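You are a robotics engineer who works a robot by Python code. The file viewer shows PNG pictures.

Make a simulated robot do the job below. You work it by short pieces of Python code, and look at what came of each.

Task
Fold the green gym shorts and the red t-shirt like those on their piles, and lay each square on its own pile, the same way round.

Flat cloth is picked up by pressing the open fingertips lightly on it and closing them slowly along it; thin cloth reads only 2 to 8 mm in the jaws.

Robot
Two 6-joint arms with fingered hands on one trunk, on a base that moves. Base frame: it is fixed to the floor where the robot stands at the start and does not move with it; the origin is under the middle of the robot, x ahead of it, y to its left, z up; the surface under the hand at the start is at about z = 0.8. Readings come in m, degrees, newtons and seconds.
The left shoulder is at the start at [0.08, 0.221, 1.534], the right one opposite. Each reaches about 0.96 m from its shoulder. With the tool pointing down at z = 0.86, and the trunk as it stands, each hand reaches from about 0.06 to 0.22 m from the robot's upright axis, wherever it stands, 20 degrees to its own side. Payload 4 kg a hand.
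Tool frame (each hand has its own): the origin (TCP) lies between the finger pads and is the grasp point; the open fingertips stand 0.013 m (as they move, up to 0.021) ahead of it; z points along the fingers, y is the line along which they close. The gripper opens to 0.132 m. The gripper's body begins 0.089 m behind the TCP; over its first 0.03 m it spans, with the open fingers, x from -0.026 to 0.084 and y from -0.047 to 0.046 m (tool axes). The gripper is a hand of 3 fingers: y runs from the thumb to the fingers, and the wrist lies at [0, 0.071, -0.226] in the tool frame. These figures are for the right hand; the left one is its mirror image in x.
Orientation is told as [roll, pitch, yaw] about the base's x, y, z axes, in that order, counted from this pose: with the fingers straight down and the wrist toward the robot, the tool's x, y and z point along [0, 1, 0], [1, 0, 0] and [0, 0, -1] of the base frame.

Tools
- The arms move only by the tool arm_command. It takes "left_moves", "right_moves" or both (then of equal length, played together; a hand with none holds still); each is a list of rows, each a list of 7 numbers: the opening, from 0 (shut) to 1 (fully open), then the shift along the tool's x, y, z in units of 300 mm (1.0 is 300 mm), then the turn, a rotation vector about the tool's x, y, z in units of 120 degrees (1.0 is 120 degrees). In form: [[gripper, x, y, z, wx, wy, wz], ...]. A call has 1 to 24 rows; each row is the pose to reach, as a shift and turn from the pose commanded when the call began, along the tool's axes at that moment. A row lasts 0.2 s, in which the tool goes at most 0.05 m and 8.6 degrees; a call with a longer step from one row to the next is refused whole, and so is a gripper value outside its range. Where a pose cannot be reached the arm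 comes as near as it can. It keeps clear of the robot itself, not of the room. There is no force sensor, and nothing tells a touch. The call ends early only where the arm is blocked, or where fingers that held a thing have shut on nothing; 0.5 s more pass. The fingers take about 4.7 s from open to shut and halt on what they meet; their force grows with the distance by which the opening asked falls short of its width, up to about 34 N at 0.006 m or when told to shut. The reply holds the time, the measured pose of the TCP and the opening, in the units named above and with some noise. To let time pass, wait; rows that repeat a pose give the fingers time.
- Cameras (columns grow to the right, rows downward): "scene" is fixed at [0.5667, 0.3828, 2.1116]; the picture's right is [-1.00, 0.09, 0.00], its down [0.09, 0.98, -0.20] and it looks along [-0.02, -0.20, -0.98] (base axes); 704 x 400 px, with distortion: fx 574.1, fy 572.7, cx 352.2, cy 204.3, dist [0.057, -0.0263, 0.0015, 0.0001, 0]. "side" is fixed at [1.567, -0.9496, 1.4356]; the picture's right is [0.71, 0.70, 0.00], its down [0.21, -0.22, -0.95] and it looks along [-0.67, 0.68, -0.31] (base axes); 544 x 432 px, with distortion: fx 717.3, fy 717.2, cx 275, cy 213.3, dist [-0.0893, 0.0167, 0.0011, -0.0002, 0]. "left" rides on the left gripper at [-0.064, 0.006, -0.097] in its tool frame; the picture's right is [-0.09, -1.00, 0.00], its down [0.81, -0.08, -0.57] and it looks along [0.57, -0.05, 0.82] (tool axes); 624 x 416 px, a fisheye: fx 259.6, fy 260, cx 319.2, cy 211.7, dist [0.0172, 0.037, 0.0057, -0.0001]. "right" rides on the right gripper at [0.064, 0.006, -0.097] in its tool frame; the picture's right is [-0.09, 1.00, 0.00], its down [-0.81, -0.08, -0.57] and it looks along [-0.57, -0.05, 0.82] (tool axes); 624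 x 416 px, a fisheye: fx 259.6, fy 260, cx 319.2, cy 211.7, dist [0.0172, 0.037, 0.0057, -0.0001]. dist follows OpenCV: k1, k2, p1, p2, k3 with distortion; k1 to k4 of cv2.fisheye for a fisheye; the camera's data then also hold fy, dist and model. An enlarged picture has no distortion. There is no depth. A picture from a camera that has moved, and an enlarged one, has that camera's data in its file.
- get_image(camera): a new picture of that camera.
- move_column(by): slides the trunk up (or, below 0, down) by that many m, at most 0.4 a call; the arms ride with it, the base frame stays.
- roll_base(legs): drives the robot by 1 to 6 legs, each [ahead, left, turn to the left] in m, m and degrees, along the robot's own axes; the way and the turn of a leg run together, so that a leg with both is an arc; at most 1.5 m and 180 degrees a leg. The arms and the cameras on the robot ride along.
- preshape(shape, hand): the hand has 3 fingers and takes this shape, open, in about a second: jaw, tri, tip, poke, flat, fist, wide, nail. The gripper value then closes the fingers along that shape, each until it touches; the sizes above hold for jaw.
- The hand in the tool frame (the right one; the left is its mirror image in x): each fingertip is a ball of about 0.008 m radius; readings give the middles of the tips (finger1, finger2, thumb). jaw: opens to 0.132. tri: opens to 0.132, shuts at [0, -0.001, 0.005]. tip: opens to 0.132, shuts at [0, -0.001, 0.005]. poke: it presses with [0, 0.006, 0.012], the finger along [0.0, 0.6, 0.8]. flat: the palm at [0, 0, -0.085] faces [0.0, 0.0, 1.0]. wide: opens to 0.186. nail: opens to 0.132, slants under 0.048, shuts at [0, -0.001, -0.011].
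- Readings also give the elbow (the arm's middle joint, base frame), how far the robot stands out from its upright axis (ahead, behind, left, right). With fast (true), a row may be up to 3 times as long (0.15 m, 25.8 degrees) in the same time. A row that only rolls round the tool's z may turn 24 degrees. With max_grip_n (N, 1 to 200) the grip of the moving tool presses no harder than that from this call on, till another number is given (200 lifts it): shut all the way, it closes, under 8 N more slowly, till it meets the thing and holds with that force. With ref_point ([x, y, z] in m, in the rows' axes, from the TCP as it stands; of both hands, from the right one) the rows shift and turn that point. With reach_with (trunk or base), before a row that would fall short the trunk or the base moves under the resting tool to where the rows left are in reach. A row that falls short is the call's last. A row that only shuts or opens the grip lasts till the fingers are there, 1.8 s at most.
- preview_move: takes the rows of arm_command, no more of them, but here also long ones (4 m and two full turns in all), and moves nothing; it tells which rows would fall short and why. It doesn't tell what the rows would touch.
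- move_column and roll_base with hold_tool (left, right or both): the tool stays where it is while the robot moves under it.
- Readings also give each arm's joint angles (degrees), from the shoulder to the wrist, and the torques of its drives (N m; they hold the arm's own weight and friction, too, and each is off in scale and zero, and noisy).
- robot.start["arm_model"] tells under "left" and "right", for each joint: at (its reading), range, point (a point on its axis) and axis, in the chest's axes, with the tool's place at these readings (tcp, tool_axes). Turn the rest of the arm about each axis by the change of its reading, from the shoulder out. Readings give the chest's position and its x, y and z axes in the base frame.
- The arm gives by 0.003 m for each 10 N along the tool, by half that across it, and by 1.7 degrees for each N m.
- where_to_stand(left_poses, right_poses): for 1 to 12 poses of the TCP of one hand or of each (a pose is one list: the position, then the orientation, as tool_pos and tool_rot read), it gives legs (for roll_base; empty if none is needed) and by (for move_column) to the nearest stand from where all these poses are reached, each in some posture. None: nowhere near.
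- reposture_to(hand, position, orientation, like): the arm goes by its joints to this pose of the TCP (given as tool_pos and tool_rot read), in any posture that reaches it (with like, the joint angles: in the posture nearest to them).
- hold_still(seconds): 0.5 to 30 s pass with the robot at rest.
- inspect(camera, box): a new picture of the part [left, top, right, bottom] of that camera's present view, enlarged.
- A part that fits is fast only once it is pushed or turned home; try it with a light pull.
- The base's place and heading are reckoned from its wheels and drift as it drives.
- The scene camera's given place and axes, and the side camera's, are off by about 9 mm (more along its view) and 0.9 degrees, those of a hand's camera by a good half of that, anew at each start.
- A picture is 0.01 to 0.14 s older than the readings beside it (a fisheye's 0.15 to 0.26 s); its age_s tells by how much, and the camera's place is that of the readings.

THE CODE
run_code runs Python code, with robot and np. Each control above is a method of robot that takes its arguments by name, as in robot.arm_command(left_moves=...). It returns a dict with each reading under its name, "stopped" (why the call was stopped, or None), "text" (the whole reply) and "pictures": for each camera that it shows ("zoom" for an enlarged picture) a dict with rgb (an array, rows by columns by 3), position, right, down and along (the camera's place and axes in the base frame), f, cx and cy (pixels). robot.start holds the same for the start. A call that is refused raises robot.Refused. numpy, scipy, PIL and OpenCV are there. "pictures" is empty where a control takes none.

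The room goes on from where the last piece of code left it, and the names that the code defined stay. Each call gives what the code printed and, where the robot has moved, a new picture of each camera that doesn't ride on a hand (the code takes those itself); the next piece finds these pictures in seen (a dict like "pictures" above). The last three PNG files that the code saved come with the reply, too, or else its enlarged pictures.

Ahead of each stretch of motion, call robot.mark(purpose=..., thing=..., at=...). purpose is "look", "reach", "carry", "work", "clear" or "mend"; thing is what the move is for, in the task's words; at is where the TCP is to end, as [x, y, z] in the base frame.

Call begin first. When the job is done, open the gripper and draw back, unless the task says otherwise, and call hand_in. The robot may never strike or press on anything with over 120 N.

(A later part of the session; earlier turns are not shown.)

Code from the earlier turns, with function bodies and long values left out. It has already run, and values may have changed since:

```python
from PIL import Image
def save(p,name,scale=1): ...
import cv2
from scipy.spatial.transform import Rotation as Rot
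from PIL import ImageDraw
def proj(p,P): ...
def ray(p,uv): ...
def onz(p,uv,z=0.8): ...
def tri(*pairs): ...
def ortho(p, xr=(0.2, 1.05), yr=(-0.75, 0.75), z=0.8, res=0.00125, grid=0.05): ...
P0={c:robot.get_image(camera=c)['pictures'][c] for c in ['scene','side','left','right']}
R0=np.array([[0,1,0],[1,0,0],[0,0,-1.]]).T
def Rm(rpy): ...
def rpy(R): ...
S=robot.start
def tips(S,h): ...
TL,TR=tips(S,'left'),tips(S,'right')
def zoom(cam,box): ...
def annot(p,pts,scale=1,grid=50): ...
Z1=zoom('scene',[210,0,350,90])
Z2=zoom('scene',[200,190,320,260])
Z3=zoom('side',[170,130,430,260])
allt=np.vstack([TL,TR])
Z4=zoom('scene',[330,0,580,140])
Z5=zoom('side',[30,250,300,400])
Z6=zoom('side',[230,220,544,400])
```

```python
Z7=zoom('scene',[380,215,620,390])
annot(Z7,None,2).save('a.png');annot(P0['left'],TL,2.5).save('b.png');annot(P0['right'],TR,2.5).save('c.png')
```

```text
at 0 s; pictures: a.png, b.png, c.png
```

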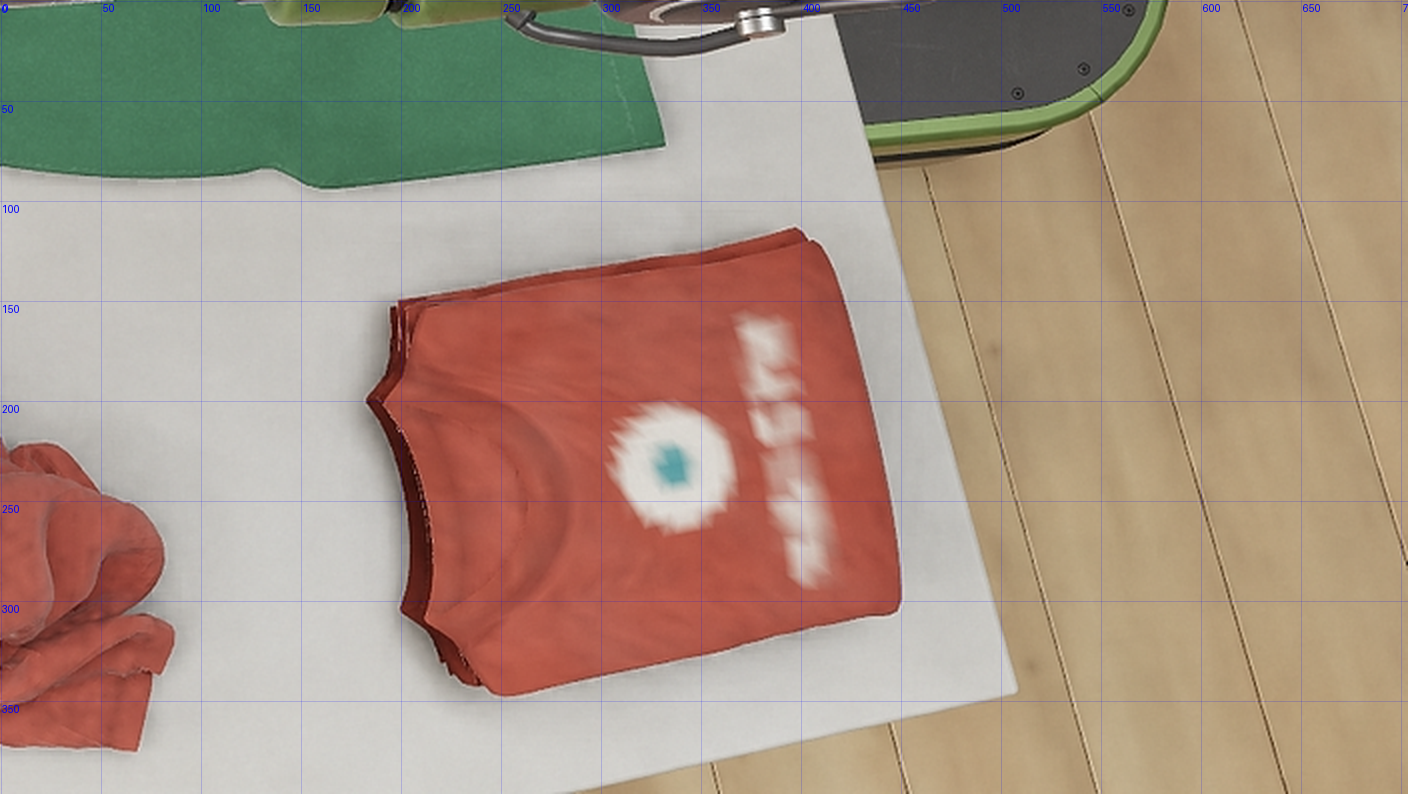

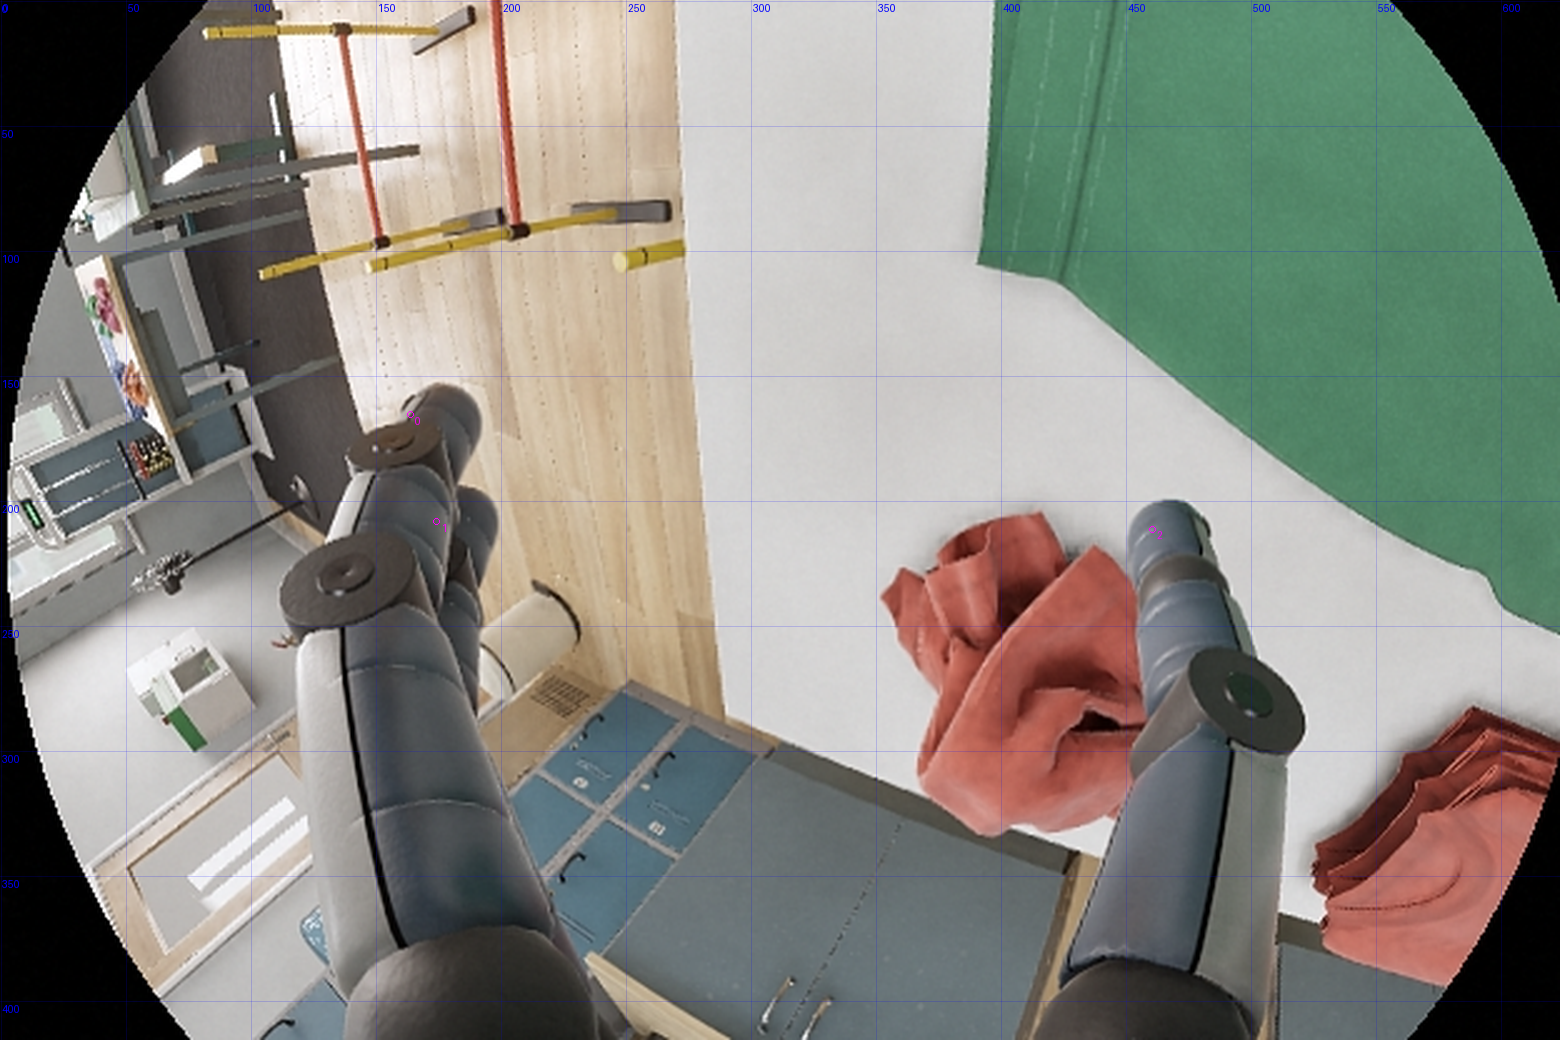

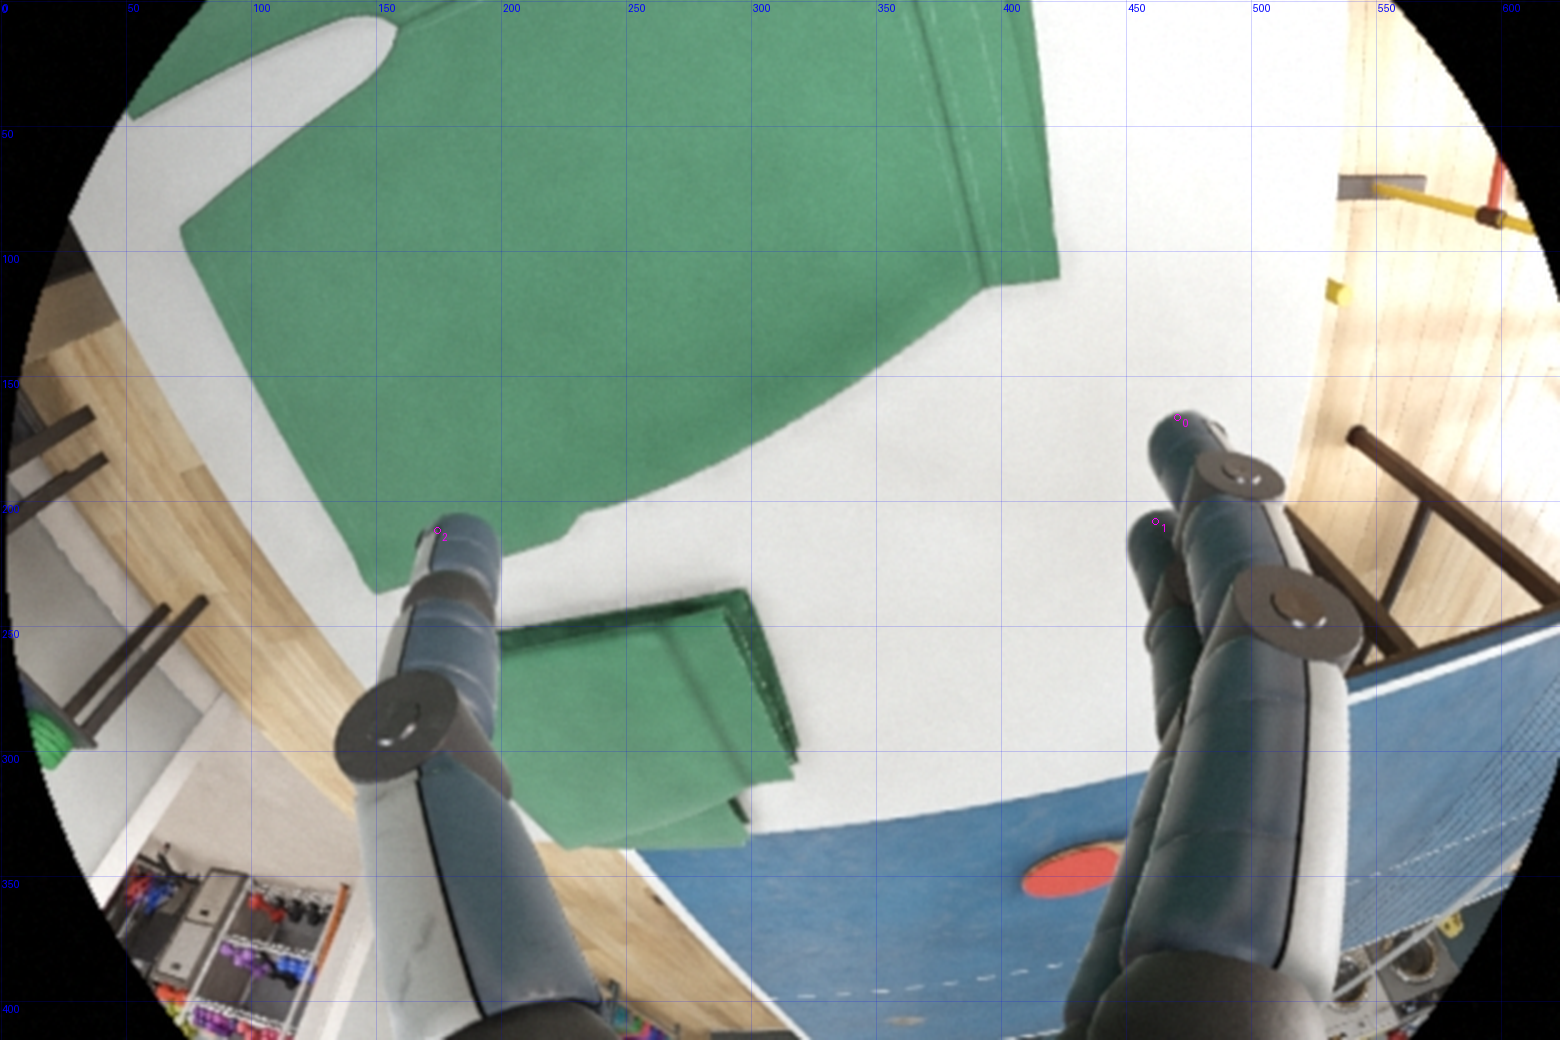

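```python
from scipy.optimize import least_squares
CAL={c:np.zeros(6) for c in ['scene','side','left','right']}
def fix(p,c,cal=None):
    v=(CAL if cal is None else cal)[c]
    A=np.array([p['right'],p['down'],p['along']],float).T
    U,_,Vt=np.linalg.svd(A);A=U@Vt
    B=A@Rot.from_rotvec(v[3:]).as_matrix()
    q=dict(p);q['position']=np.array(p['position'])+A@v[:3];q['right'],q['down'],q['along']=B.T
    return q
known=[('scene',Z1,TR[0],(194,184)),('scene',Z1,TR[2],(521.5,130)),('scene',Z2,TL[0],(165,193.5)),('scene',Z2,TL[1],(169,265)),
('side',Z3,TL[0],(481.5,185.5)),('side',Z3,TL[1],(496,181)),('side',Z3,TL[2],(377.5,227)),('side',Z3,TR[0],(167,308)),('side',Z3,TR[1],(146,315)),('side',Z3,TR[2],(39,270)),
('left',P0['left'],TL[0],(177,168)),('left',P0['left'],TL[1],(186,207)),('left',P0['left'],TL[2],(466.5,214.5)),
('right',P0['right'],TR[0],(474,179)),('right',P0['right'],TR[1],(463,217)),('right',P0['right'],TR[2],(184,220))]
L0,Rr0=P0['left'],P0['right']
feats={'crotch':[('scene',Z4,(131,372)),('side',Z5,(377.5,144)),('right',Rr0,(158.5,11))],
'RI':[('scene',Z4,(345,286)),('right',Rr0,(72,91.5))],
'LI':[('scene',Z4,(365,363.5)),('side',Z5,(277.5,96)),('right',Rr0,(52.5,47.5))],
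'RW':[('scene',Z1,(168.5,342)),('side',Z5,(476,297)),('right',Rr0,(423,111))],
'RS':[('scene',Z1,(242,328)),('side',Z5,(439,286)),('right',Rr0,(393.5,114.5))],
'LW':[('scene',Z2,(404,274)),('side',Z6,(255,181)),('left',L0,(390.5,105.5))],
'RO':[('side',Z5,(21.5,198)),('right',Rr0,(149,237))],
'logo':[('scene',Z7,(335.5,232.5)),('side',Z3,(251.5,236.5))],
'TFL':[('side',Z6,(510,125.5)),('left',L0,(289.5,286))],
'notchR':[('scene',Z4,(54,58)),('side',Z5,(173,245)),('right',Rr0,(232,205))],
'notchL':[('scene',Z7,(136,83)),('side',Z6,(110,115)),('left',L0,(592,228))]}
cams=list(CAL)
def BA():
    names=list(feats)
    x0=np.concatenate([np.concatenate([CAL[c] for c in cams])]+[tri(*[(fix(p,c),uv) for c,p,uv in feats[n]])[0] for n in names])
    def res(x):
        cal={c:x[6*i:6*i+6] for i,c in enumerate(cams)};r=[]
        for c in cams:
            s=1 if c in('scene','side') else .55
            r+=list(cal[c][:3]/(np.array([.006,.006,.012])*s))+list(cal[c][3:]/(np.radians(.7)*s))
        def e(c,p,X,uv,sig):
            q=fix(p,c,cal);d=np.linalg.norm(X-q['position'])
            return list((proj(q,X)-uv)/np.hypot(sig*p['f']/d,0.7))
        for c,p,X,uv in known: r+=e(c,p,X,np.array(uv),.001)
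        for i,n in enumerate(names):
            X=x[24+3*i:27+3*i]
            for c,p,uv in feats[n]: r+=e(c,p,X,np.array(uv),.0015)
        return np.array(r)
    s=least_squares(res,x0,loss='soft_l1',x_scale=0.01)
    for i,c in enumerate(cams):
        CAL[c]=s.x[6*i:6*i+6];print(c,CAL[c][:3].round(4),np.degrees(CAL[c][3:]).round(2))
    for i,n in enumerate(names): print(n,s.x[24+3*i:27+3*i].round(4))
    print(res(s.x).round(1))
BA()
```

```text
scene [-0.0019  0.005   0.017 ] [-1.09 -0.84  0.17]
side [ 0.0034  0.0015 -0.0048] [-0.09  0.29  0.13]
left [-0.0061 -0.0008 -0.0034] [ 0.01  0.24 -0.15]
right [-0.0044 -0.0043 -0.0033] [ 0.15  0.36 -0.1 ]
crotch [ 0.4942 -0.019   0.8027]
RI [ 0.3088 -0.0765  0.8002]
LI [ 0.3017 -0.0066  0.8018]
RW [ 0.8056 -0.1816  0.808 ]
RS [ 0.7662 -0.1869  0.8054]
LW [0.7588 0.2087 0.8098]
RO [ 0.3402 -0.3547  0.805 ]
logo [0.2968 0.4268 0.8542]
TFL [0.891  0.6348 0.7999]
notchR [ 0.5301 -0.3036  0.803 ]
notchL [0.4613 0.266  0.8023]
[-0.3  0.8  1.4 -1.6 -1.2  0.2  0.6  0.3 -0.4 -0.1  0.4  0.2 -1.8 -0.2
 -0.5  0.   0.6 -0.4 -1.3 -1.3 -0.5  0.4  0.9 -0.2  0.4  0.3 -1.6 -0.7
  0.2 -0.6  0.3  1.  -0.3 -0.   0.  -0.   0.5  0.   0.1 -0.5  0.   0.7
 -0.1 -0.  -0.1 -0.4 -0.   1.3 -0.5 -0.8 -0.4 -0.6  0.3  0.1 -0.5  0.2
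 -0.2 -0.1 -0.1  0.2 -0.3 -0.1  0.1 -0.2  0.  -0.2 -0.2  0.5 -0.3 -0.3
  0.1  0.3  0.1  0.1 -0.2  0.   0.3 -0.  -0.1  0.   0.3 -0.  -0.3  0.2
  0.  -0.2  0.   0.1 -0.1  0.2 -0.2 -0.3  0.3 -0.3 -0.3  0.3 -0.4 -0.1
  0.1 -0.2  0.2 -0.2  0.6 -0.2  0.4 -0.   0.6  0.  -0.2  0.1  0.3  0.3
  0.5  0.1]
at 0 s; pictures: none, as the robot has not moved
```

```python
def pic(c): return fix(robot.get_image(camera=c)['pictures'][c],c)
def zm(c,box): return fix(zoom(c,box),c)
ortho(pic('scene'),xr=(0.1,1.05)).save('a.png')
Zp=zm('right',[170,215,340,350]);annot(Zp,None,2).save('b.png')
Zq=zm('side',[0,340,125,432]);annot(Zq,None,2.5).save('c.png')
```

```text
at 0 s; pictures: a.png, b.png, c.png
```

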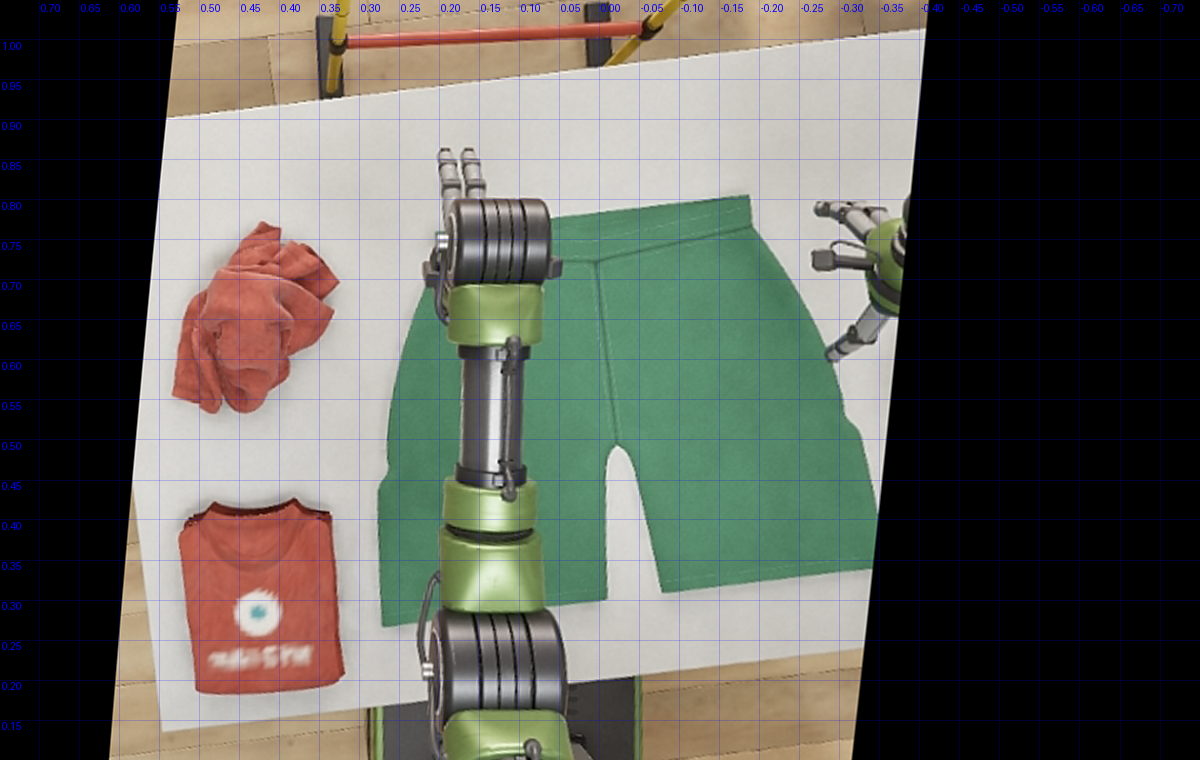

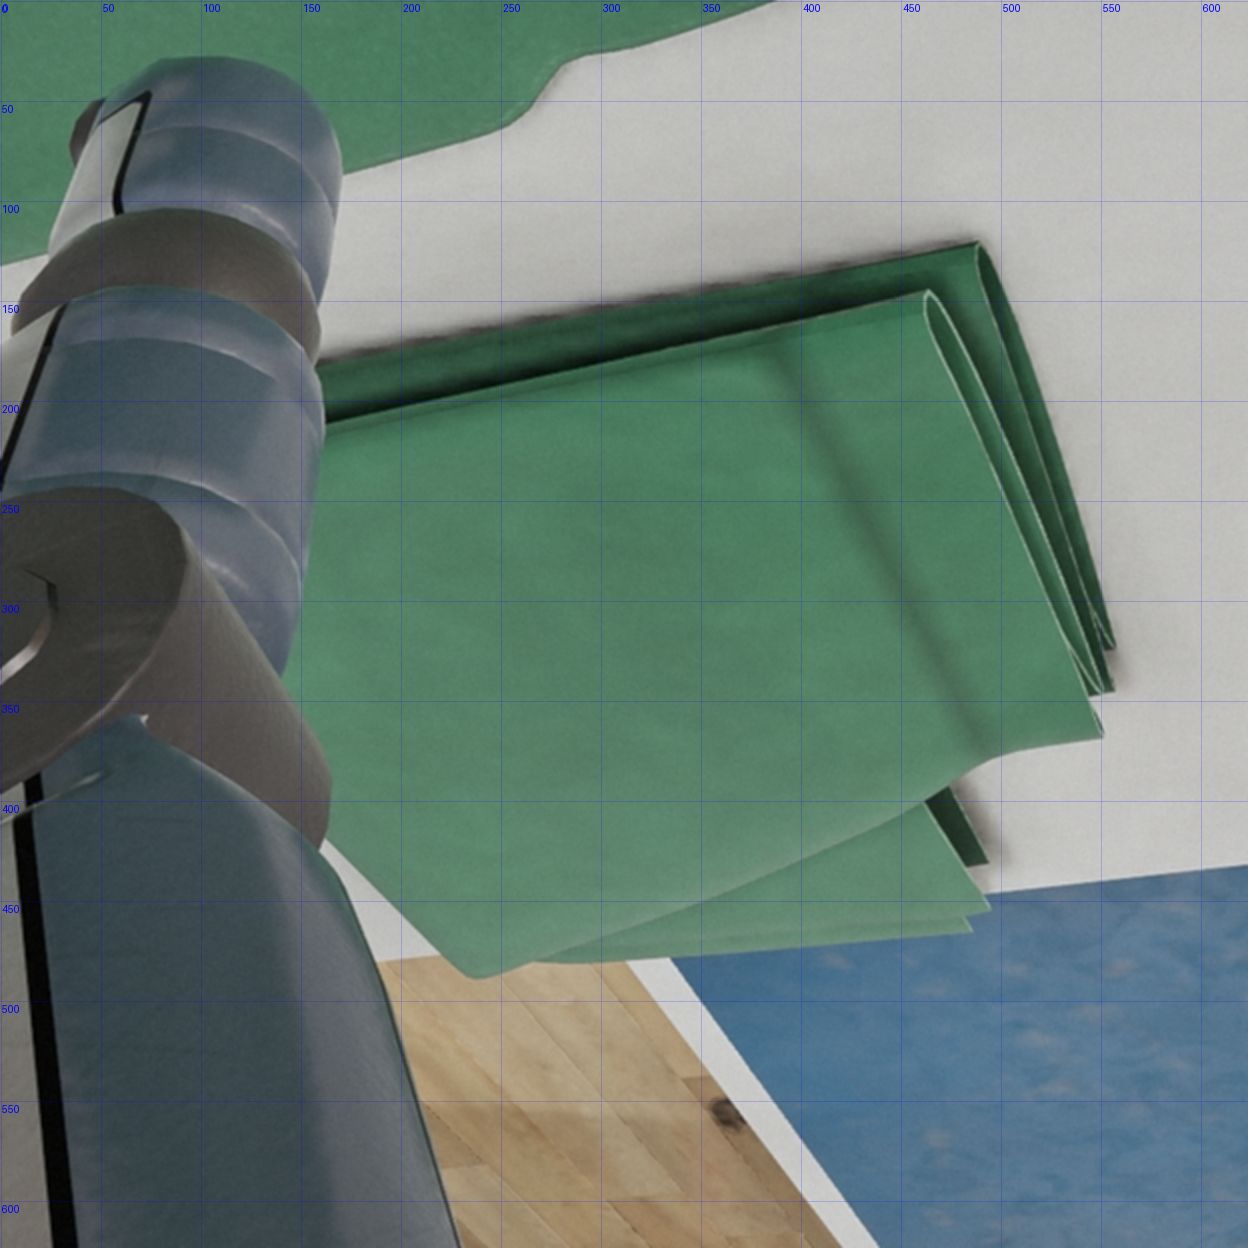

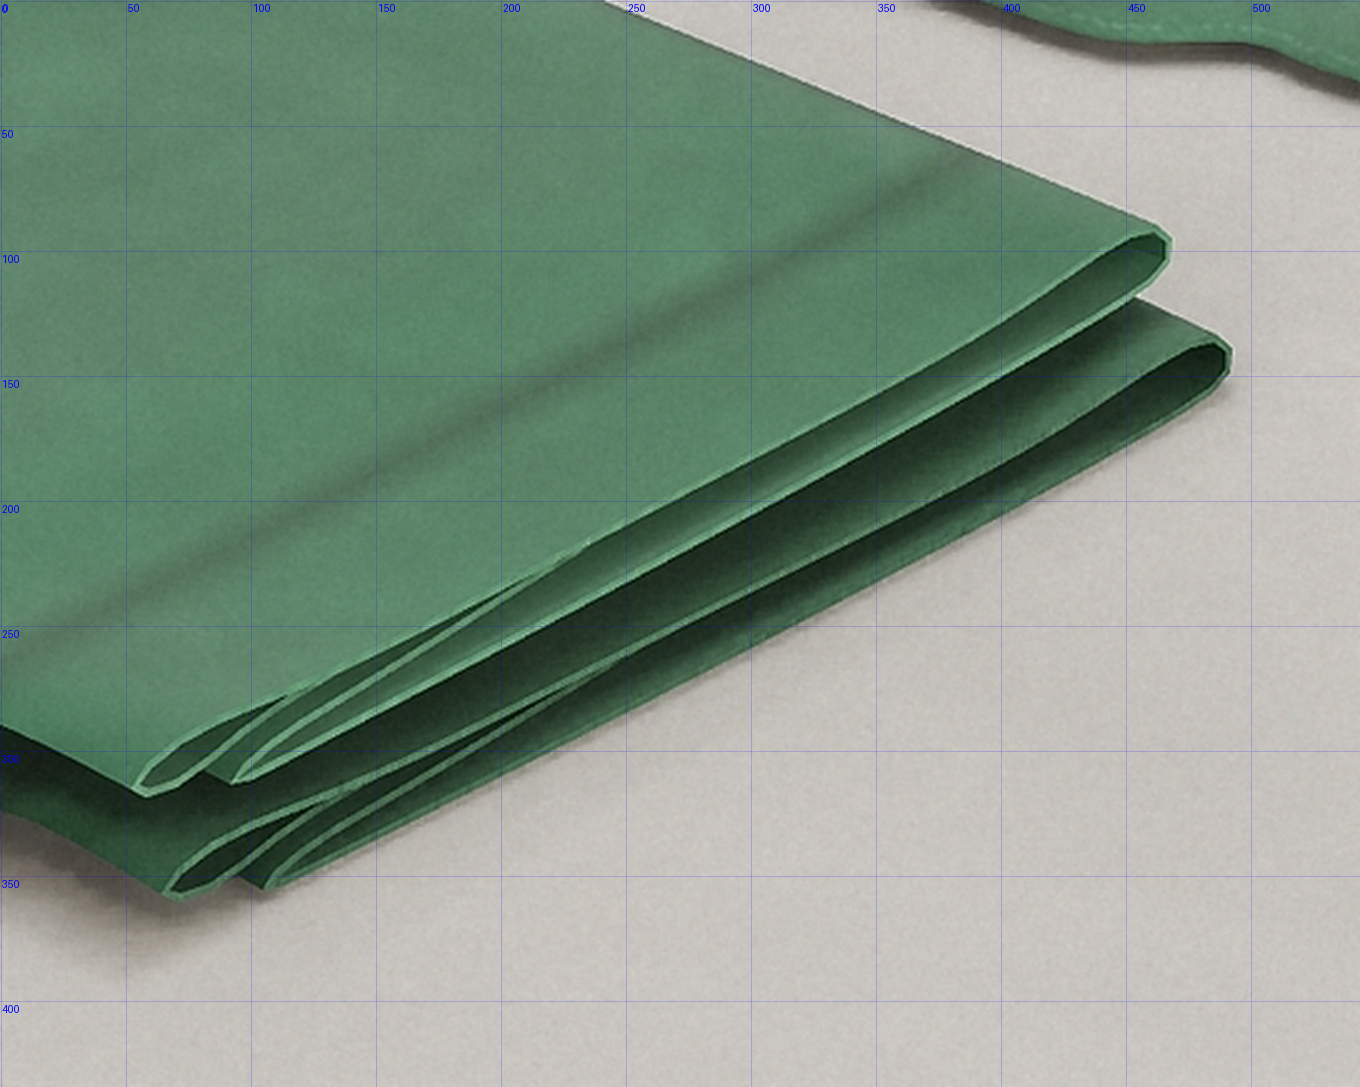

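```python
print('top centre',tri((Zp,(463,147)),(Zq,(467,98))))
print('top outer',tri((Zp,(550,367)),(Zq,(54,315))))
print('bot centre',tri((Zp,(488,122)),(Zq,(491,143))))
print('bot outer',tri((Zp,(556,323)),(Zq,(105,354))))
for n,uv in dict(nearR=(238,488),hem1=(494,454),hem2=(485,465),hem3=(493,430),nearmid=(162,420)).items(): print(n,[onz(Zp,uv,z).round(3) for z in (0.805,0.82,0.835)])
sd=pic('side');print('nearL',[onz(sd,(12,316),z).round(3) for z in (0.82,0.83,0.835)])
for uv in [(317,476),(190,480),(600,433)]: print('table edge',onz(Zp,uv,0.8))
AM=robot.start['arm_model']
def fk(h,q,full=False):
    m=AM[h];R=np.eye(3);t=np.zeros(3);pts=[];axs=[]
    for i in range(7):
        a=np.array(m['axis'][i]);p=np.array(m['point'][i])
        pts.append(R@p+t);axs.append(R@a)
        if i==2: continue
        Ri=Rot.from_rotvec(a/np.linalg.norm(a)*np.radians(q[i]-m['at'][i])).as_matrix()
        t=t+R@(p-Ri@p);R=R@Ri
    P=R@np.array(m['tcp'])+t;Rt=R@np.array(m['tool_axes']).T
    return (P,Rt,np.array(pts),np.array(axs)) if full else (P,Rt)
IDX=[0,1,3,4,5,6]
def ik(h,P,R,q0,chest=(0.006,0,1.534),yaw=0,it=60):
    Rc=Rot.from_euler('z',yaw,degrees=True).as_matrix()
    P=Rc.T@(np.array(P)-np.array(chest));R=Rc.T@R;q=np.array(q0,float);rg=np.array(AM[h]['range'])
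    for k in range(it):
        p,r,pts,axs=fk(h,q,True)
        e=np.concatenate([P-p,0.3*Rot.from_matrix(R@r.T).as_rotvec()])
        if np.linalg.norm(e)<2e-4: break
        J=np.array([np.concatenate([np.cross(axs[i],p-pts[i]),0.3*axs[i]]) for i in IDX]).T
        dq=np.degrees(J.T@np.linalg.solve(J@J.T+1e-4*np.eye(6),e))
        dq*=min(1,20/np.abs(dq).max());q[IDX]+=dq;q=np.clip(q,rg[:,0],rg[:,1])
    return q,np.linalg.norm(e)
def margin(h,q):
    rg=np.array(AM[h]['range']);return np.minimum(q-rg[:,0],rg[:,1]-q)[IDX].min()
for h in ['left','right']:
    p,r=fk(h,S[h+'_joint angles']);print(p+S['chest position'],rpy(r))
for ch in [1.534,1.35,1.25,1.15]:
  print('chest',ch)
  for yaw in [0,-45,-90,-135,45,90,135]:
    s=''
    for x in [0.28,0.4,0.5,0.6,0.7,0.8]:
        q,e=ik('left',[x,0.22,0.815],Rm([0,0,yaw]),[0,30,0,60,0,-90,yaw],(0.006,0,ch))
        s+=(' %28s'%str(q[IDX].round().astype(int).tolist()).replace(' ','')) if e<1e-3 else ' %28s'%'-'
    print(yaw,s)
```

```text
top centre (array([ 0.60987283, -0.37128821,  0.82133895]), [0.0002, 0.0002])
top outer (array([ 0.63759786, -0.56203776,  0.82301217]), [0.0004, 0.0004])
bot centre (array([ 0.6220005 , -0.36942957,  0.80487015]), [0.0, 0.0])
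bot outer (array([ 0.64249703, -0.54720995,  0.80147453]), [0.0002, 0.0002])
nearR [array([ 0.37 , -0.732,  0.805]), array([ 0.385, -0.702,  0.82 ]), array([ 0.399, -0.673,  0.835])]
hem1 [array([ 0.582, -0.699,  0.805]), array([ 0.586, -0.671,  0.82 ]), array([ 0.591, -0.643,  0.835])]
hem2 [array([ 0.573, -0.715,  0.805]), array([ 0.578, -0.686,  0.82 ]), array([ 0.583, -0.657,  0.835])]
hem3 [array([ 0.585, -0.665,  0.805]), array([ 0.59 , -0.639,  0.82 ]), array([ 0.594, -0.613,  0.835])]
nearmid [array([ 0.346, -0.63 ,  0.805]), array([ 0.362, -0.605,  0.82 ]), array([ 0.377, -0.58 ,  0.835])]
nearL [array([ 0.334, -0.409,  0.82 ]), array([ 0.354, -0.418,  0.83 ]), array([ 0.364, -0.422,  0.835])]
table edge [ 0.43425292 -0.72869922  0.8       ]
table edge [ 0.33065242 -0.72554338  0.8       ]
table edge [ 0.66413727 -0.68565682  0.8       ]
[0.72671418 0.22082245 1.03535817] [ 6.70232277e-03 -2.91286447e+01 -5.13120863e-03]
[ 0.67414974 -0.17419376  1.03228587] [ 0.05363738 -0.23099434 -0.01944253]
chest 1.534
0                             -                            -           [0,24,42,0,-107,0]                            -                            -                            -
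-45     [-12,-16,91,-22,-109,-34]       [-8,2,74,-24,-108,-38]      [-6,20,49,-24,-102,-37]                            -                            -                            -
-90      [-20,-22,96,-37,-90,-65]      [-13,-5,82,-39,-88,-72]      [-10,11,63,-40,-84,-72]       [-8,39,16,-43,-68,-61]                            -                            -
-135     [-19,-30,100,-42,-59,-97]    [-11,-13,89,-39,-57,-108]       [-8,2,74,-38,-56,-111]      [-6,20,49,-41,-50,-107]                            -                            -
45        [11,-16,91,22,-109,35]          [8,2,74,24,-108,38]         [6,20,49,24,-102,37]                            -                            -                            -
90         [19,-22,96,37,-90,65]         [12,-5,82,39,-87,72]         [10,11,63,40,-83,72]          [8,39,16,43,-69,61]                            -                            -
135        [18,-30,100,42,-58,97]       [10,-13,89,39,-57,108]          [8,2,74,38,-56,111]         [6,20,49,41,-50,107]                            -                            -
chest 1.35
0                             -                            -                            -                            -                            -                            -
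-45                             -                            -                            -                            -                            -                            -
-90    [-20,-26,129,-41,-113,-84]    [-13,-7,115,-42,-111,-92]      [-10,7,98,-42,-108,-93]      [-8,23,77,-41,-102,-90]       [-7,43,42,-40,-91,-82]                            -
-135    [-19,-35,135,-36,-81,-116]   [-11,-16,122,-32,-83,-127]     [-8,-1,108,-31,-82,-130]      [-6,14,89,-31,-78,-129]      [-5,31,63,-32,-70,-125]                            -
45                             -                            -                            -                            -                            -                            -
90       [19,-26,130,41,-113,84]       [12,-7,115,42,-111,92]          [9,7,98,42,-108,93]         [8,23,77,41,-102,90]          [6,43,42,40,-91,82]                            -
135       [18,-35,135,36,-81,117]      [10,-16,122,32,-83,127]        [8,-1,108,31,-82,130]         [6,14,89,31,-78,129]         [5,31,63,32,-70,125]                            -
chest 1.25
0                             -                            -                            -                            -                            -                            -
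-45                             -                            -                            -                            -                            -                            -
-90                             -                            -                            -     [-8,26,89,-44,-114,-101]      [-7,43,60,-41,-104,-93]                            -
-135                             -   [-11,-10,135,-32,-98,-137]      [-8,5,119,-31,-96,-138]     [-6,18,101,-30,-91,-137]      [-5,33,77,-30,-83,-133]      [-4,55,37,-32,-67,-125]
45                             -                            -                            -                            -                            -                            -
90                             -                            -                            -        [8,26,89,44,-114,101]         [6,42,60,41,-104,94]                            -
135                             -      [10,-10,135,32,-98,137]         [8,5,119,31,-96,139]        [6,18,101,30,-91,137]         [5,33,77,30,-83,134]         [4,55,37,32,-67,125]
chest 1.15
0                             -                            -                            -                            -                            -                            -
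-45                             -                            -                            -                            -                            -                            -
-90                             -                            -                            -                            -     [-7,47,69,-44,-114,-103]                            -
-135                             -                            -    [-8,14,127,-33,-111,-148]    [-6,26,108,-31,-104,-145]      [-5,39,84,-30,-95,-140]      [-4,56,51,-30,-80,-133]
45                             -                            -                            -                            -                            -                            -
90                             -                            -                            -                            -        [6,47,69,44,-114,103]                            -
135                             -                            -       [8,14,127,33,-111,148]       [6,26,108,31,-104,145]         [5,39,84,30,-94,140]         [4,56,51,30,-80,133]
at 0 s; pictures: none, as the robot has not moved
```

```python
Za=zm('scene',[440,0,704,270]);annot(Za,None,2).save('a.png')
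Zb=zm('side',[0,0,300,320]);annot(Zb,None,2).save('b.png')
Zc=zm('side',[245,185,345,245]);annot(Zc,None,2.5,grid=0).save('c.png')
```

```text
at 0 s; pictures: a.png, b.png, c.png
```

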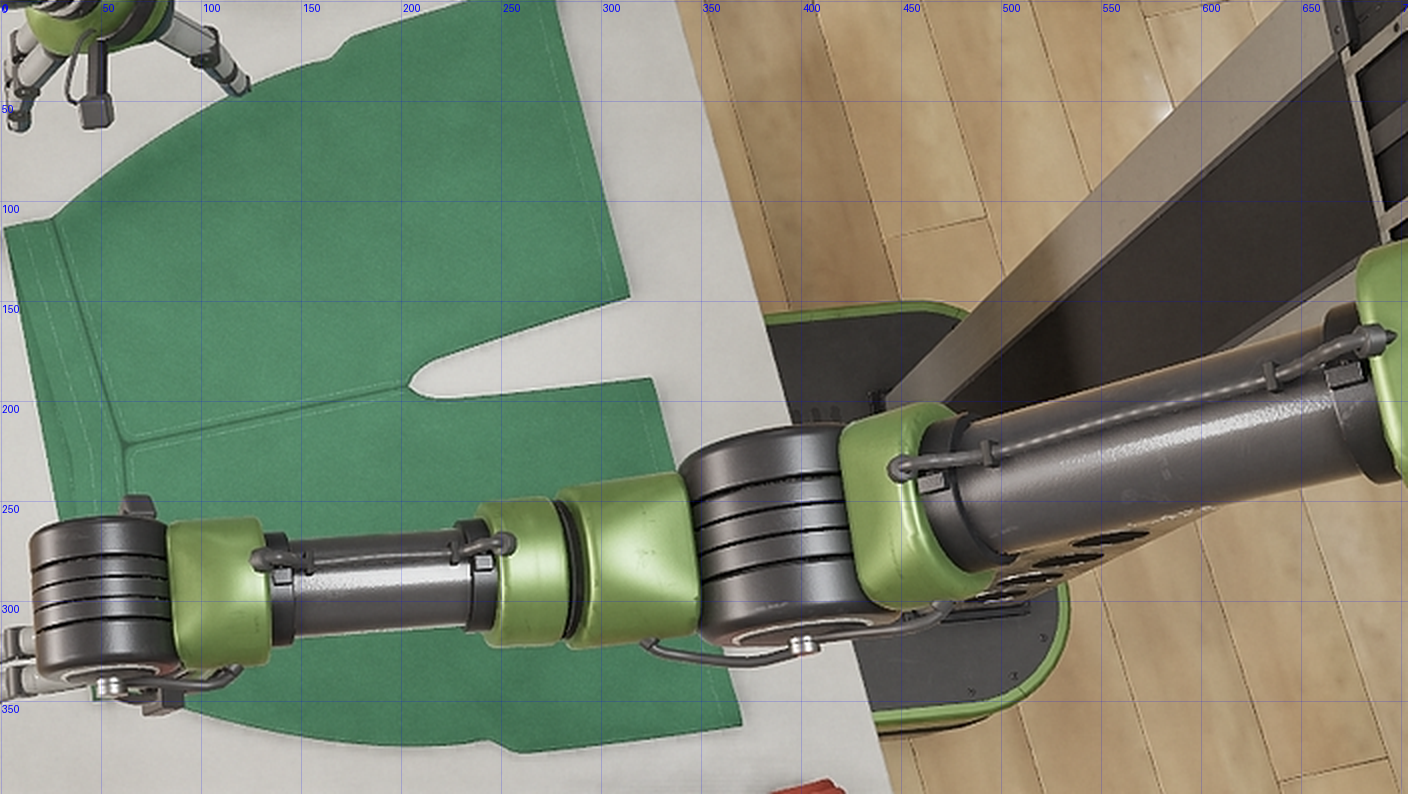

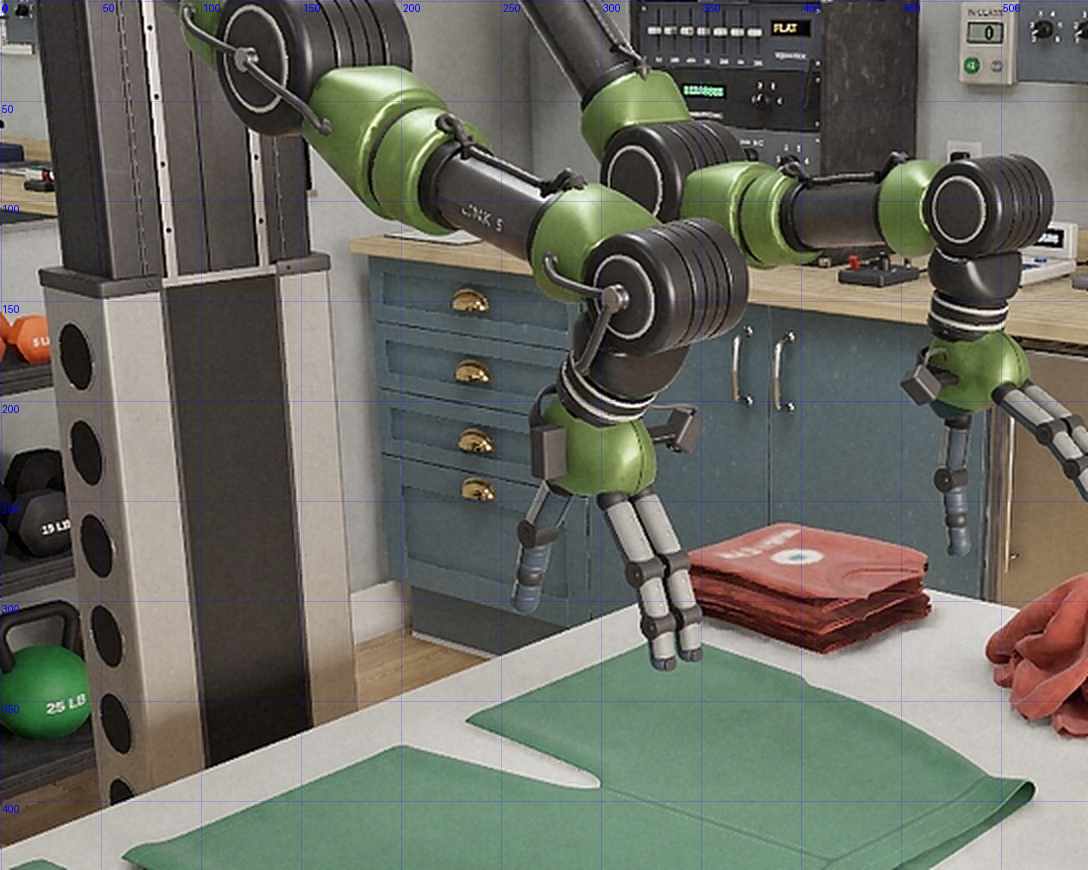

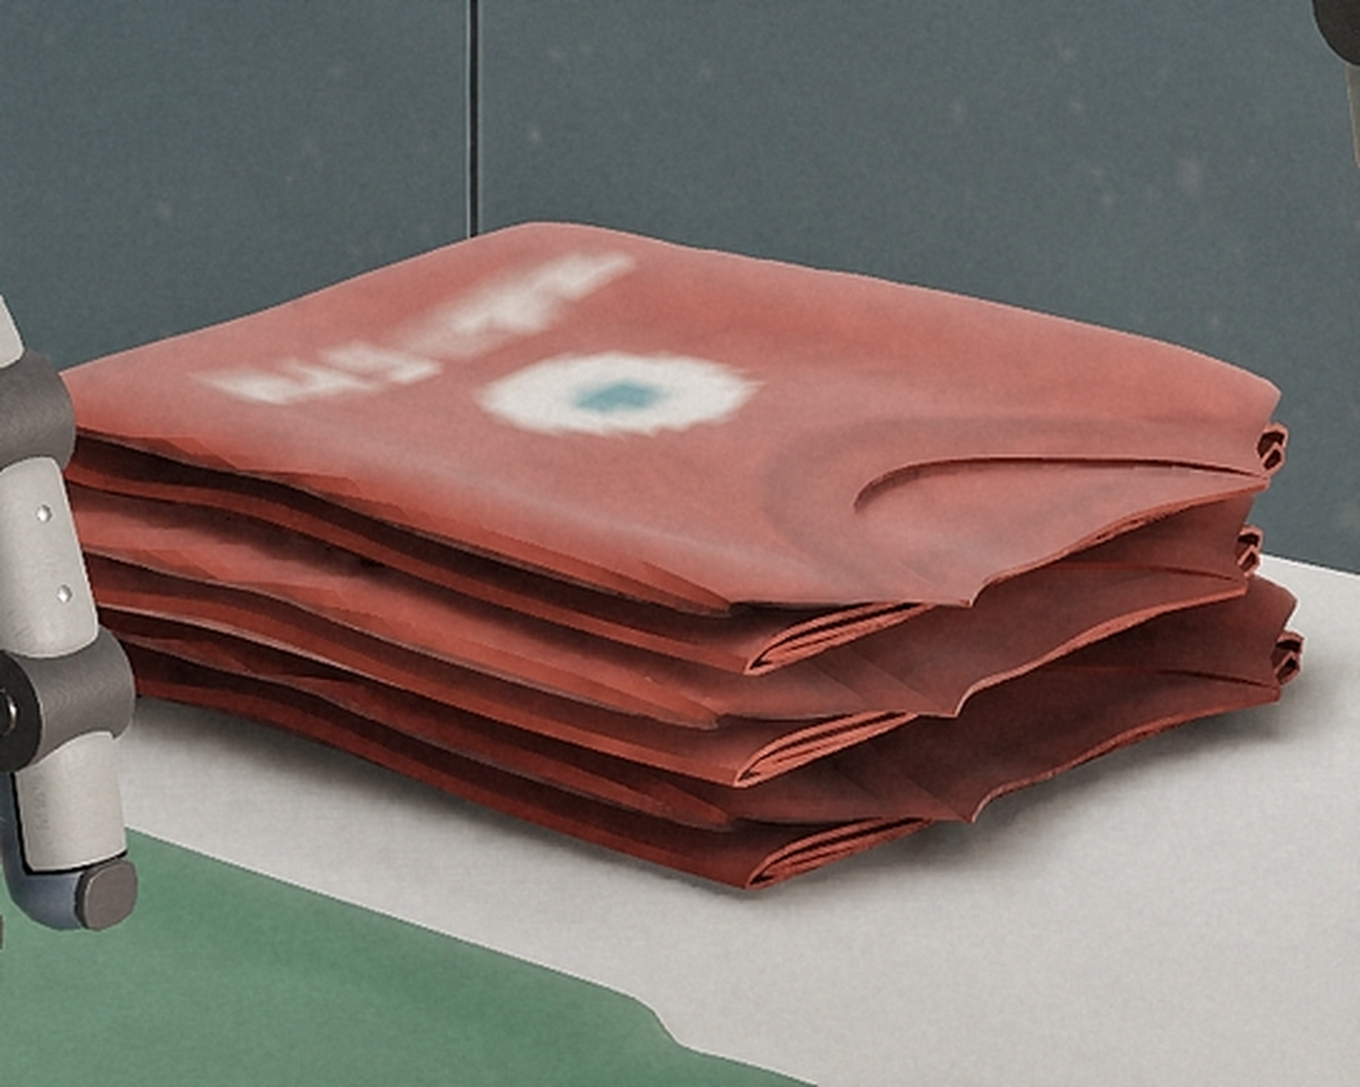

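```python
Zaf=Za
print(tri((Za,(671,27)),(Zb,(82,142))))
for z in (0.1,0.2,0.3): print(z,[onz(Za,uv,z).round(3)[:2] for uv in [(535,310),(450,150),(383,156),(470,361),(440,364),(438,200)]])
Z7f=fix(Z7,'scene');TNL=onz(Z7f,(508,345),0.8);print('TNL',TNL)
# shorts frame
C0=np.array([0.4942,-0.019]);ang=np.arctan2(0.112,0.9937);dS=np.array([np.cos(ang),np.sin(ang)]);nS=np.array([-dS[1],dS[0]])
def SP(s,t,z): return np.r_[C0+s*dS+t*nS,z]
LO=onz(Z7f,(332,72.5),0.805);print('LO',LO,(LO[:2]-C0)@dS,(LO[:2]-C0)@nS)
def segd(a,b,c,d):
    A=a+np.linspace(0,1,12)[:,None]*(b-a);B=c+np.linspace(0,1,12)[:,None]*(d-c)
    return np.linalg.norm(A[:,None]-B[None],axis=-1).min()
def links(h,q,chest,yaw):
    p,r,pts,_=fk(h,q,True);Rc=Rot.from_euler('z',yaw,degrees=True).as_matrix()
    palm=p-0.11*r[:,2]
    return np.array([pts[1],pts[3],pts[5],palm,p])@Rc.T+np.array(chest)
RAD=[0.06,0.06,0.055,0.035]
def clear(A,B): return min(segd(A[i],A[i+1],B[j],B[j+1])-RAD[i]-RAD[j] for i in range(4) for j in range(4))
def Rt(yaw,tx=0,ty=0):
    # yaw about z, then lean: ty>0 fingers point to +x, tx>0 fingers point to +y
    return Rot.from_rotvec(np.radians([tx,-ty,0])).as_matrix()@Rm([0,0,yaw])
def seed(h,P,R,chest,yaw):
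    Rc=Rot.from_euler('z',yaw,degrees=True).as_matrix()
    sh=np.array(chest)+Rc@np.array([0.074,0.221 if h=='left' else -0.221,0]);az=np.degrees(np.arctan2(P[1]-sh[1],P[0]-sh[0]))
    yy=np.degrees(np.arctan2(R[1,1],R[0,1]));rel=(yy-az+180)%360-180
    sg=1 if h=='left' else -1
    return [sg*(az-yaw),20,0,80,0,-80,rel]
def tryp(h,P,R,st):
    ch=(st[0],st[1],st[3]);q,e=ik(h,P,R,seed(h,P,R,ch,st[2]),ch,st[2]);return q,e,links(h,q,ch,st[2])
def show(st,PL,RL,PR,RR):
    a=tryp('left',PL,RL,st);b=tryp('right',PR,RR,st)
    print(st,'L',a[0][IDX].round().astype(int),'%.3f'%a[1],'R',b[0][IDX].round().astype(int),'%.3f'%b[1],'clear %.3f'%clear(a[2],b[2]),'elb z %.2f %.2f'%(a[2][1,2],b[2][1,2]))
for yl in (96,-84):
  for yr in (-84,96):
    print(yl,yr)
    for st in [(0.0,0.2,-15,1.36),(0.04,0.2,-15,1.38),(0.06,0.15,-20,1.38),(0.1,0.15,0,1.38),(0.1,0.1,-10,1.38)]:
        show(st,SP(0.265,0.19,0.82),Rt(yl),SP(-0.155,0.30,0.82),Rt(yr))
    for st in [(0.06,-0.1,-15,1.36),(0.04,-0.15,-15,1.36),(0.06,-0.1,-25,1.38),(0.1,-0.15,0,1.38)]:
        show(st,SP(0.265,-0.19,0.83),Rt(yl),SP(-0.155,-0.30,0.83),Rt(yr))
```

```text
(array([-0.05879997, -0.05816704,  1.15188497]), [0.0014, 0.0014])
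0.1 [array([-0.3  ,  0.127]), array([-0.161, -0.287]), array([ 0.005, -0.288]), array([-0.128,  0.233]), array([-0.057,  0.233]), array([-0.113, -0.164])]
0.2 [array([-0.256,  0.14 ]), array([-0.124, -0.254]), array([ 0.033, -0.255]), array([-0.093,  0.241]), array([-0.026,  0.241]), array([-0.078, -0.136])]
0.3 [array([-0.213,  0.153]), array([-0.088, -0.22 ]), array([ 0.061, -0.221]), array([-0.058,  0.248]), array([0.006, 0.248]), array([-0.044, -0.109])]
TNL [0.13572168 0.54784909 0.8       ]
LO [0.2677876  0.27412944 0.805     ] -0.19215706756410536 0.3166434958545182
96 -84
(0.0, 0.2, -15, 1.36) L [  3  40  46  39 -76 102] 0.000 R [ -53    7  103   33  -86 -172] 0.335 clear 0.010 elb z 1.10 0.99
(0.04, 0.2, -15, 1.38) L [  3  32  58  39 -78 104] 0.000 R [ -57    1  106   32  -82 -172] 0.326 clear 0.010 elb z 1.08 1.01
(0.06, 0.15, -20, 1.38) L [ 13  23  72  39 -86 103] 0.000 R [ -67    5  100   30  -78 -172] 0.305 clear -0.024 elb z 1.05 1.01
(0.1, 0.15, 0, 1.38) L [-10  30  61  39 -81 104] 0.000 R [ -62   -9  115   22  -72 -172] 0.232 clear 0.020 elb z 1.08 1.00
(0.1, 0.1, -10, 1.38) L [  6  22  74  39 -88 101] 0.000 R [ -71    2  103   23  -72 -172] 0.238 clear -0.023 elb z 1.05 1.01
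(0.06, -0.1, -15, 1.36) L [ -4  41  47  38 -73 109] 0.000 R [  -2   -9  117   43 -115   88] 0.008 clear 0.262 elb z 1.10 0.98
(0.04, -0.15, -15, 1.36) L [  1  42  45  39 -75 104] 0.000 R [ -19    5  108   43 -109 -172] 0.462 clear 0.158 elb z 1.11 0.99
(0.06, -0.1, -25, 1.38) L [  7  33  58  37 -76 109] 0.000 R [ -13   -4  109   42 -113   86] 0.000 clear 0.251 elb z 1.09 1.00
(0.1, -0.15, 0, 1.38) L [-17  44  38  39 -70 103] 0.000 R [  -3  -13  123   42 -107 -172] 0.476 clear 0.175 elb z 1.14 1.01
96 96
(0.0, 0.2, -15, 1.36) L [  3  40  46  39 -76 102] 0.000 R [ -68   13   91  -35 -115  -60] 0.098 clear -0.015 elb z 1.10 1.00
(0.04, 0.2, -15, 1.38) L [  3  32  58  39 -78 104] 0.000 R [ -72    9   93  -32 -115  -54] 0.102 clear -0.022 elb z 1.08 1.02
(0.06, 0.15, -20, 1.38) L [ 13  23  72  39 -86 103] 0.000 R [ -80   16   84  -29 -115  -49] 0.100 clear -0.037 elb z 1.05 1.03
(0.1, 0.15, 0, 1.38) L [-10  30  61  39 -81 104] 0.000 R [ -74    7   99  -22 -115  -35] 0.174 clear -0.032 elb z 1.08 1.01
(0.1, 0.1, -10, 1.38) L [  6  22  74  39 -88 101] 0.000 R [ -81   17   83  -22 -115  -36] 0.136 clear -0.034 elb z 1.05 1.03
(0.06, -0.1, -15, 1.36) L [ -4  41  47  38 -73 109] 0.000 R [ -21    0  113  -42 -108  172] 0.450 clear 0.165 elb z 1.10 0.99
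(0.04, -0.15, -15, 1.36) L [  1  42  45  39 -75 104] 0.000 R [ -27    6  106  -43 -111  172] 0.479 clear 0.139 elb z 1.11 0.99
(0.06, -0.1, -25, 1.38) L [  7  33  58  37 -76 109] 0.000 R [ -30    6  103  -41 -104  172] 0.464 clear 0.157 elb z 1.09 1.01
(0.1, -0.15, 0, 1.38) L [-17  44  38  39 -70 103] 0.000 R [ -29  -25  126  -40 -114  -80] 0.000 clear 0.159 elb z 1.14 1.02
-84 -84
(0.0, 0.2, -15, 1.36) L [ -8  60   9 -33 -91 -55] 0.024 R [ -53    7  103   33  -86 -172] 0.335 clear 0.057 elb z 1.21 0.99
(0.04, 0.2, -15, 1.38) L [-10  50  25 -34 -97 -57] 0.000 R [ -57    1  106   32  -82 -172] 0.326 clear 0.035 elb z 1.17 1.01
(0.06, 0.15, -20, 1.38) L [  -1   32   57  -37 -107  -69] 0.000 R [ -67    5  100   30  -78 -172] 0.305 clear -0.030 elb z 1.08 1.01
(0.1, 0.15, 0, 1.38) L [ -23   44   37  -35 -101  -62] 0.000 R [ -62   -9  115   22  -72 -172] 0.232 clear 0.026 elb z 1.14 1.00
(0.1, 0.1, -10, 1.38) L [  -8   29   62  -38 -107  -72] 0.000 R [ -71    2  103   23  -72 -172] 0.238 clear -0.029 elb z 1.07 1.01
(0.06, -0.1, -15, 1.36) L [-15  60  11 -31 -95 -50] 0.034 R [  -2   -9  117   43 -115   88] 0.008 clear 0.235 elb z 1.21 0.98
(0.04, -0.15, -15, 1.36) L [-10  61  11 -33 -93 -54] 0.031 R [ -19    5  108   43 -109 -172] 0.462 clear 0.132 elb z 1.21 0.99
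(0.06, -0.1, -25, 1.38) L [ -4  55  17 -32 -97 -51] 0.004 R [ -13   -4  109   42 -113   86] 0.000 clear 0.233 elb z 1.20 1.00
(0.1, -0.15, 0, 1.38) L [-28  61   8 -31 -92 -51] 0.045 R [  -3  -13  123   42 -107 -172] 0.476 clear 0.139 elb z 1.23 1.01
-84 96
(0.0, 0.2, -15, 1.36) L [ -8  60   9 -33 -91 -55] 0.024 R [ -68   13   91  -35 -115  -60] 0.098 clear 0.093 elb z 1.21 1.00
(0.04, 0.2, -15, 1.38) L [-10  50  25 -34 -97 -57] 0.000 R [ -72    9   93  -32 -115  -54] 0.102 clear 0.072 elb z 1.17 1.02
(0.06, 0.15, -20, 1.38) L [  -1   32   57  -37 -107  -69] 0.000 R [ -80   16   84  -29 -115  -49] 0.100 clear 0.021 elb z 1.08 1.03
(0.1, 0.15, 0, 1.38) L [ -23   44   37  -35 -101  -62] 0.000 R [ -74    7   99  -22 -115  -35] 0.174 clear 0.040 elb z 1.14 1.01
(0.1, 0.1, -10, 1.38) L [  -8   29   62  -38 -107  -72] 0.000 R [ -81   17   83  -22 -115  -36] 0.136 clear 0.012 elb z 1.07 1.03
(0.06, -0.1, -15, 1.36) L [-15  60  11 -31 -95 -50] 0.034 R [ -21    0  113  -42 -108  172] 0.450 clear 0.108 elb z 1.21 0.99
(0.04, -0.15, -15, 1.36) L [-10  61  11 -33 -93 -54] 0.031 R [ -27    6  106  -43 -111  172] 0.479 clear 0.083 elb z 1.21 0.99
(0.06, -0.1, -25, 1.38) L [ -4  55  17 -32 -97 -51] 0.004 R [ -30    6  103  -41 -104  172] 0.464 clear 0.102 elb z 1.20 1.01
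(0.1, -0.15, 0, 1.38) L [-28  61   8 -31 -92 -51] 0.045 R [ -29  -25  126  -40 -114  -80] 0.000 clear 0.146 elb z 1.23 1.02
at 0 s; pictures: none, as the robot has not moved
```

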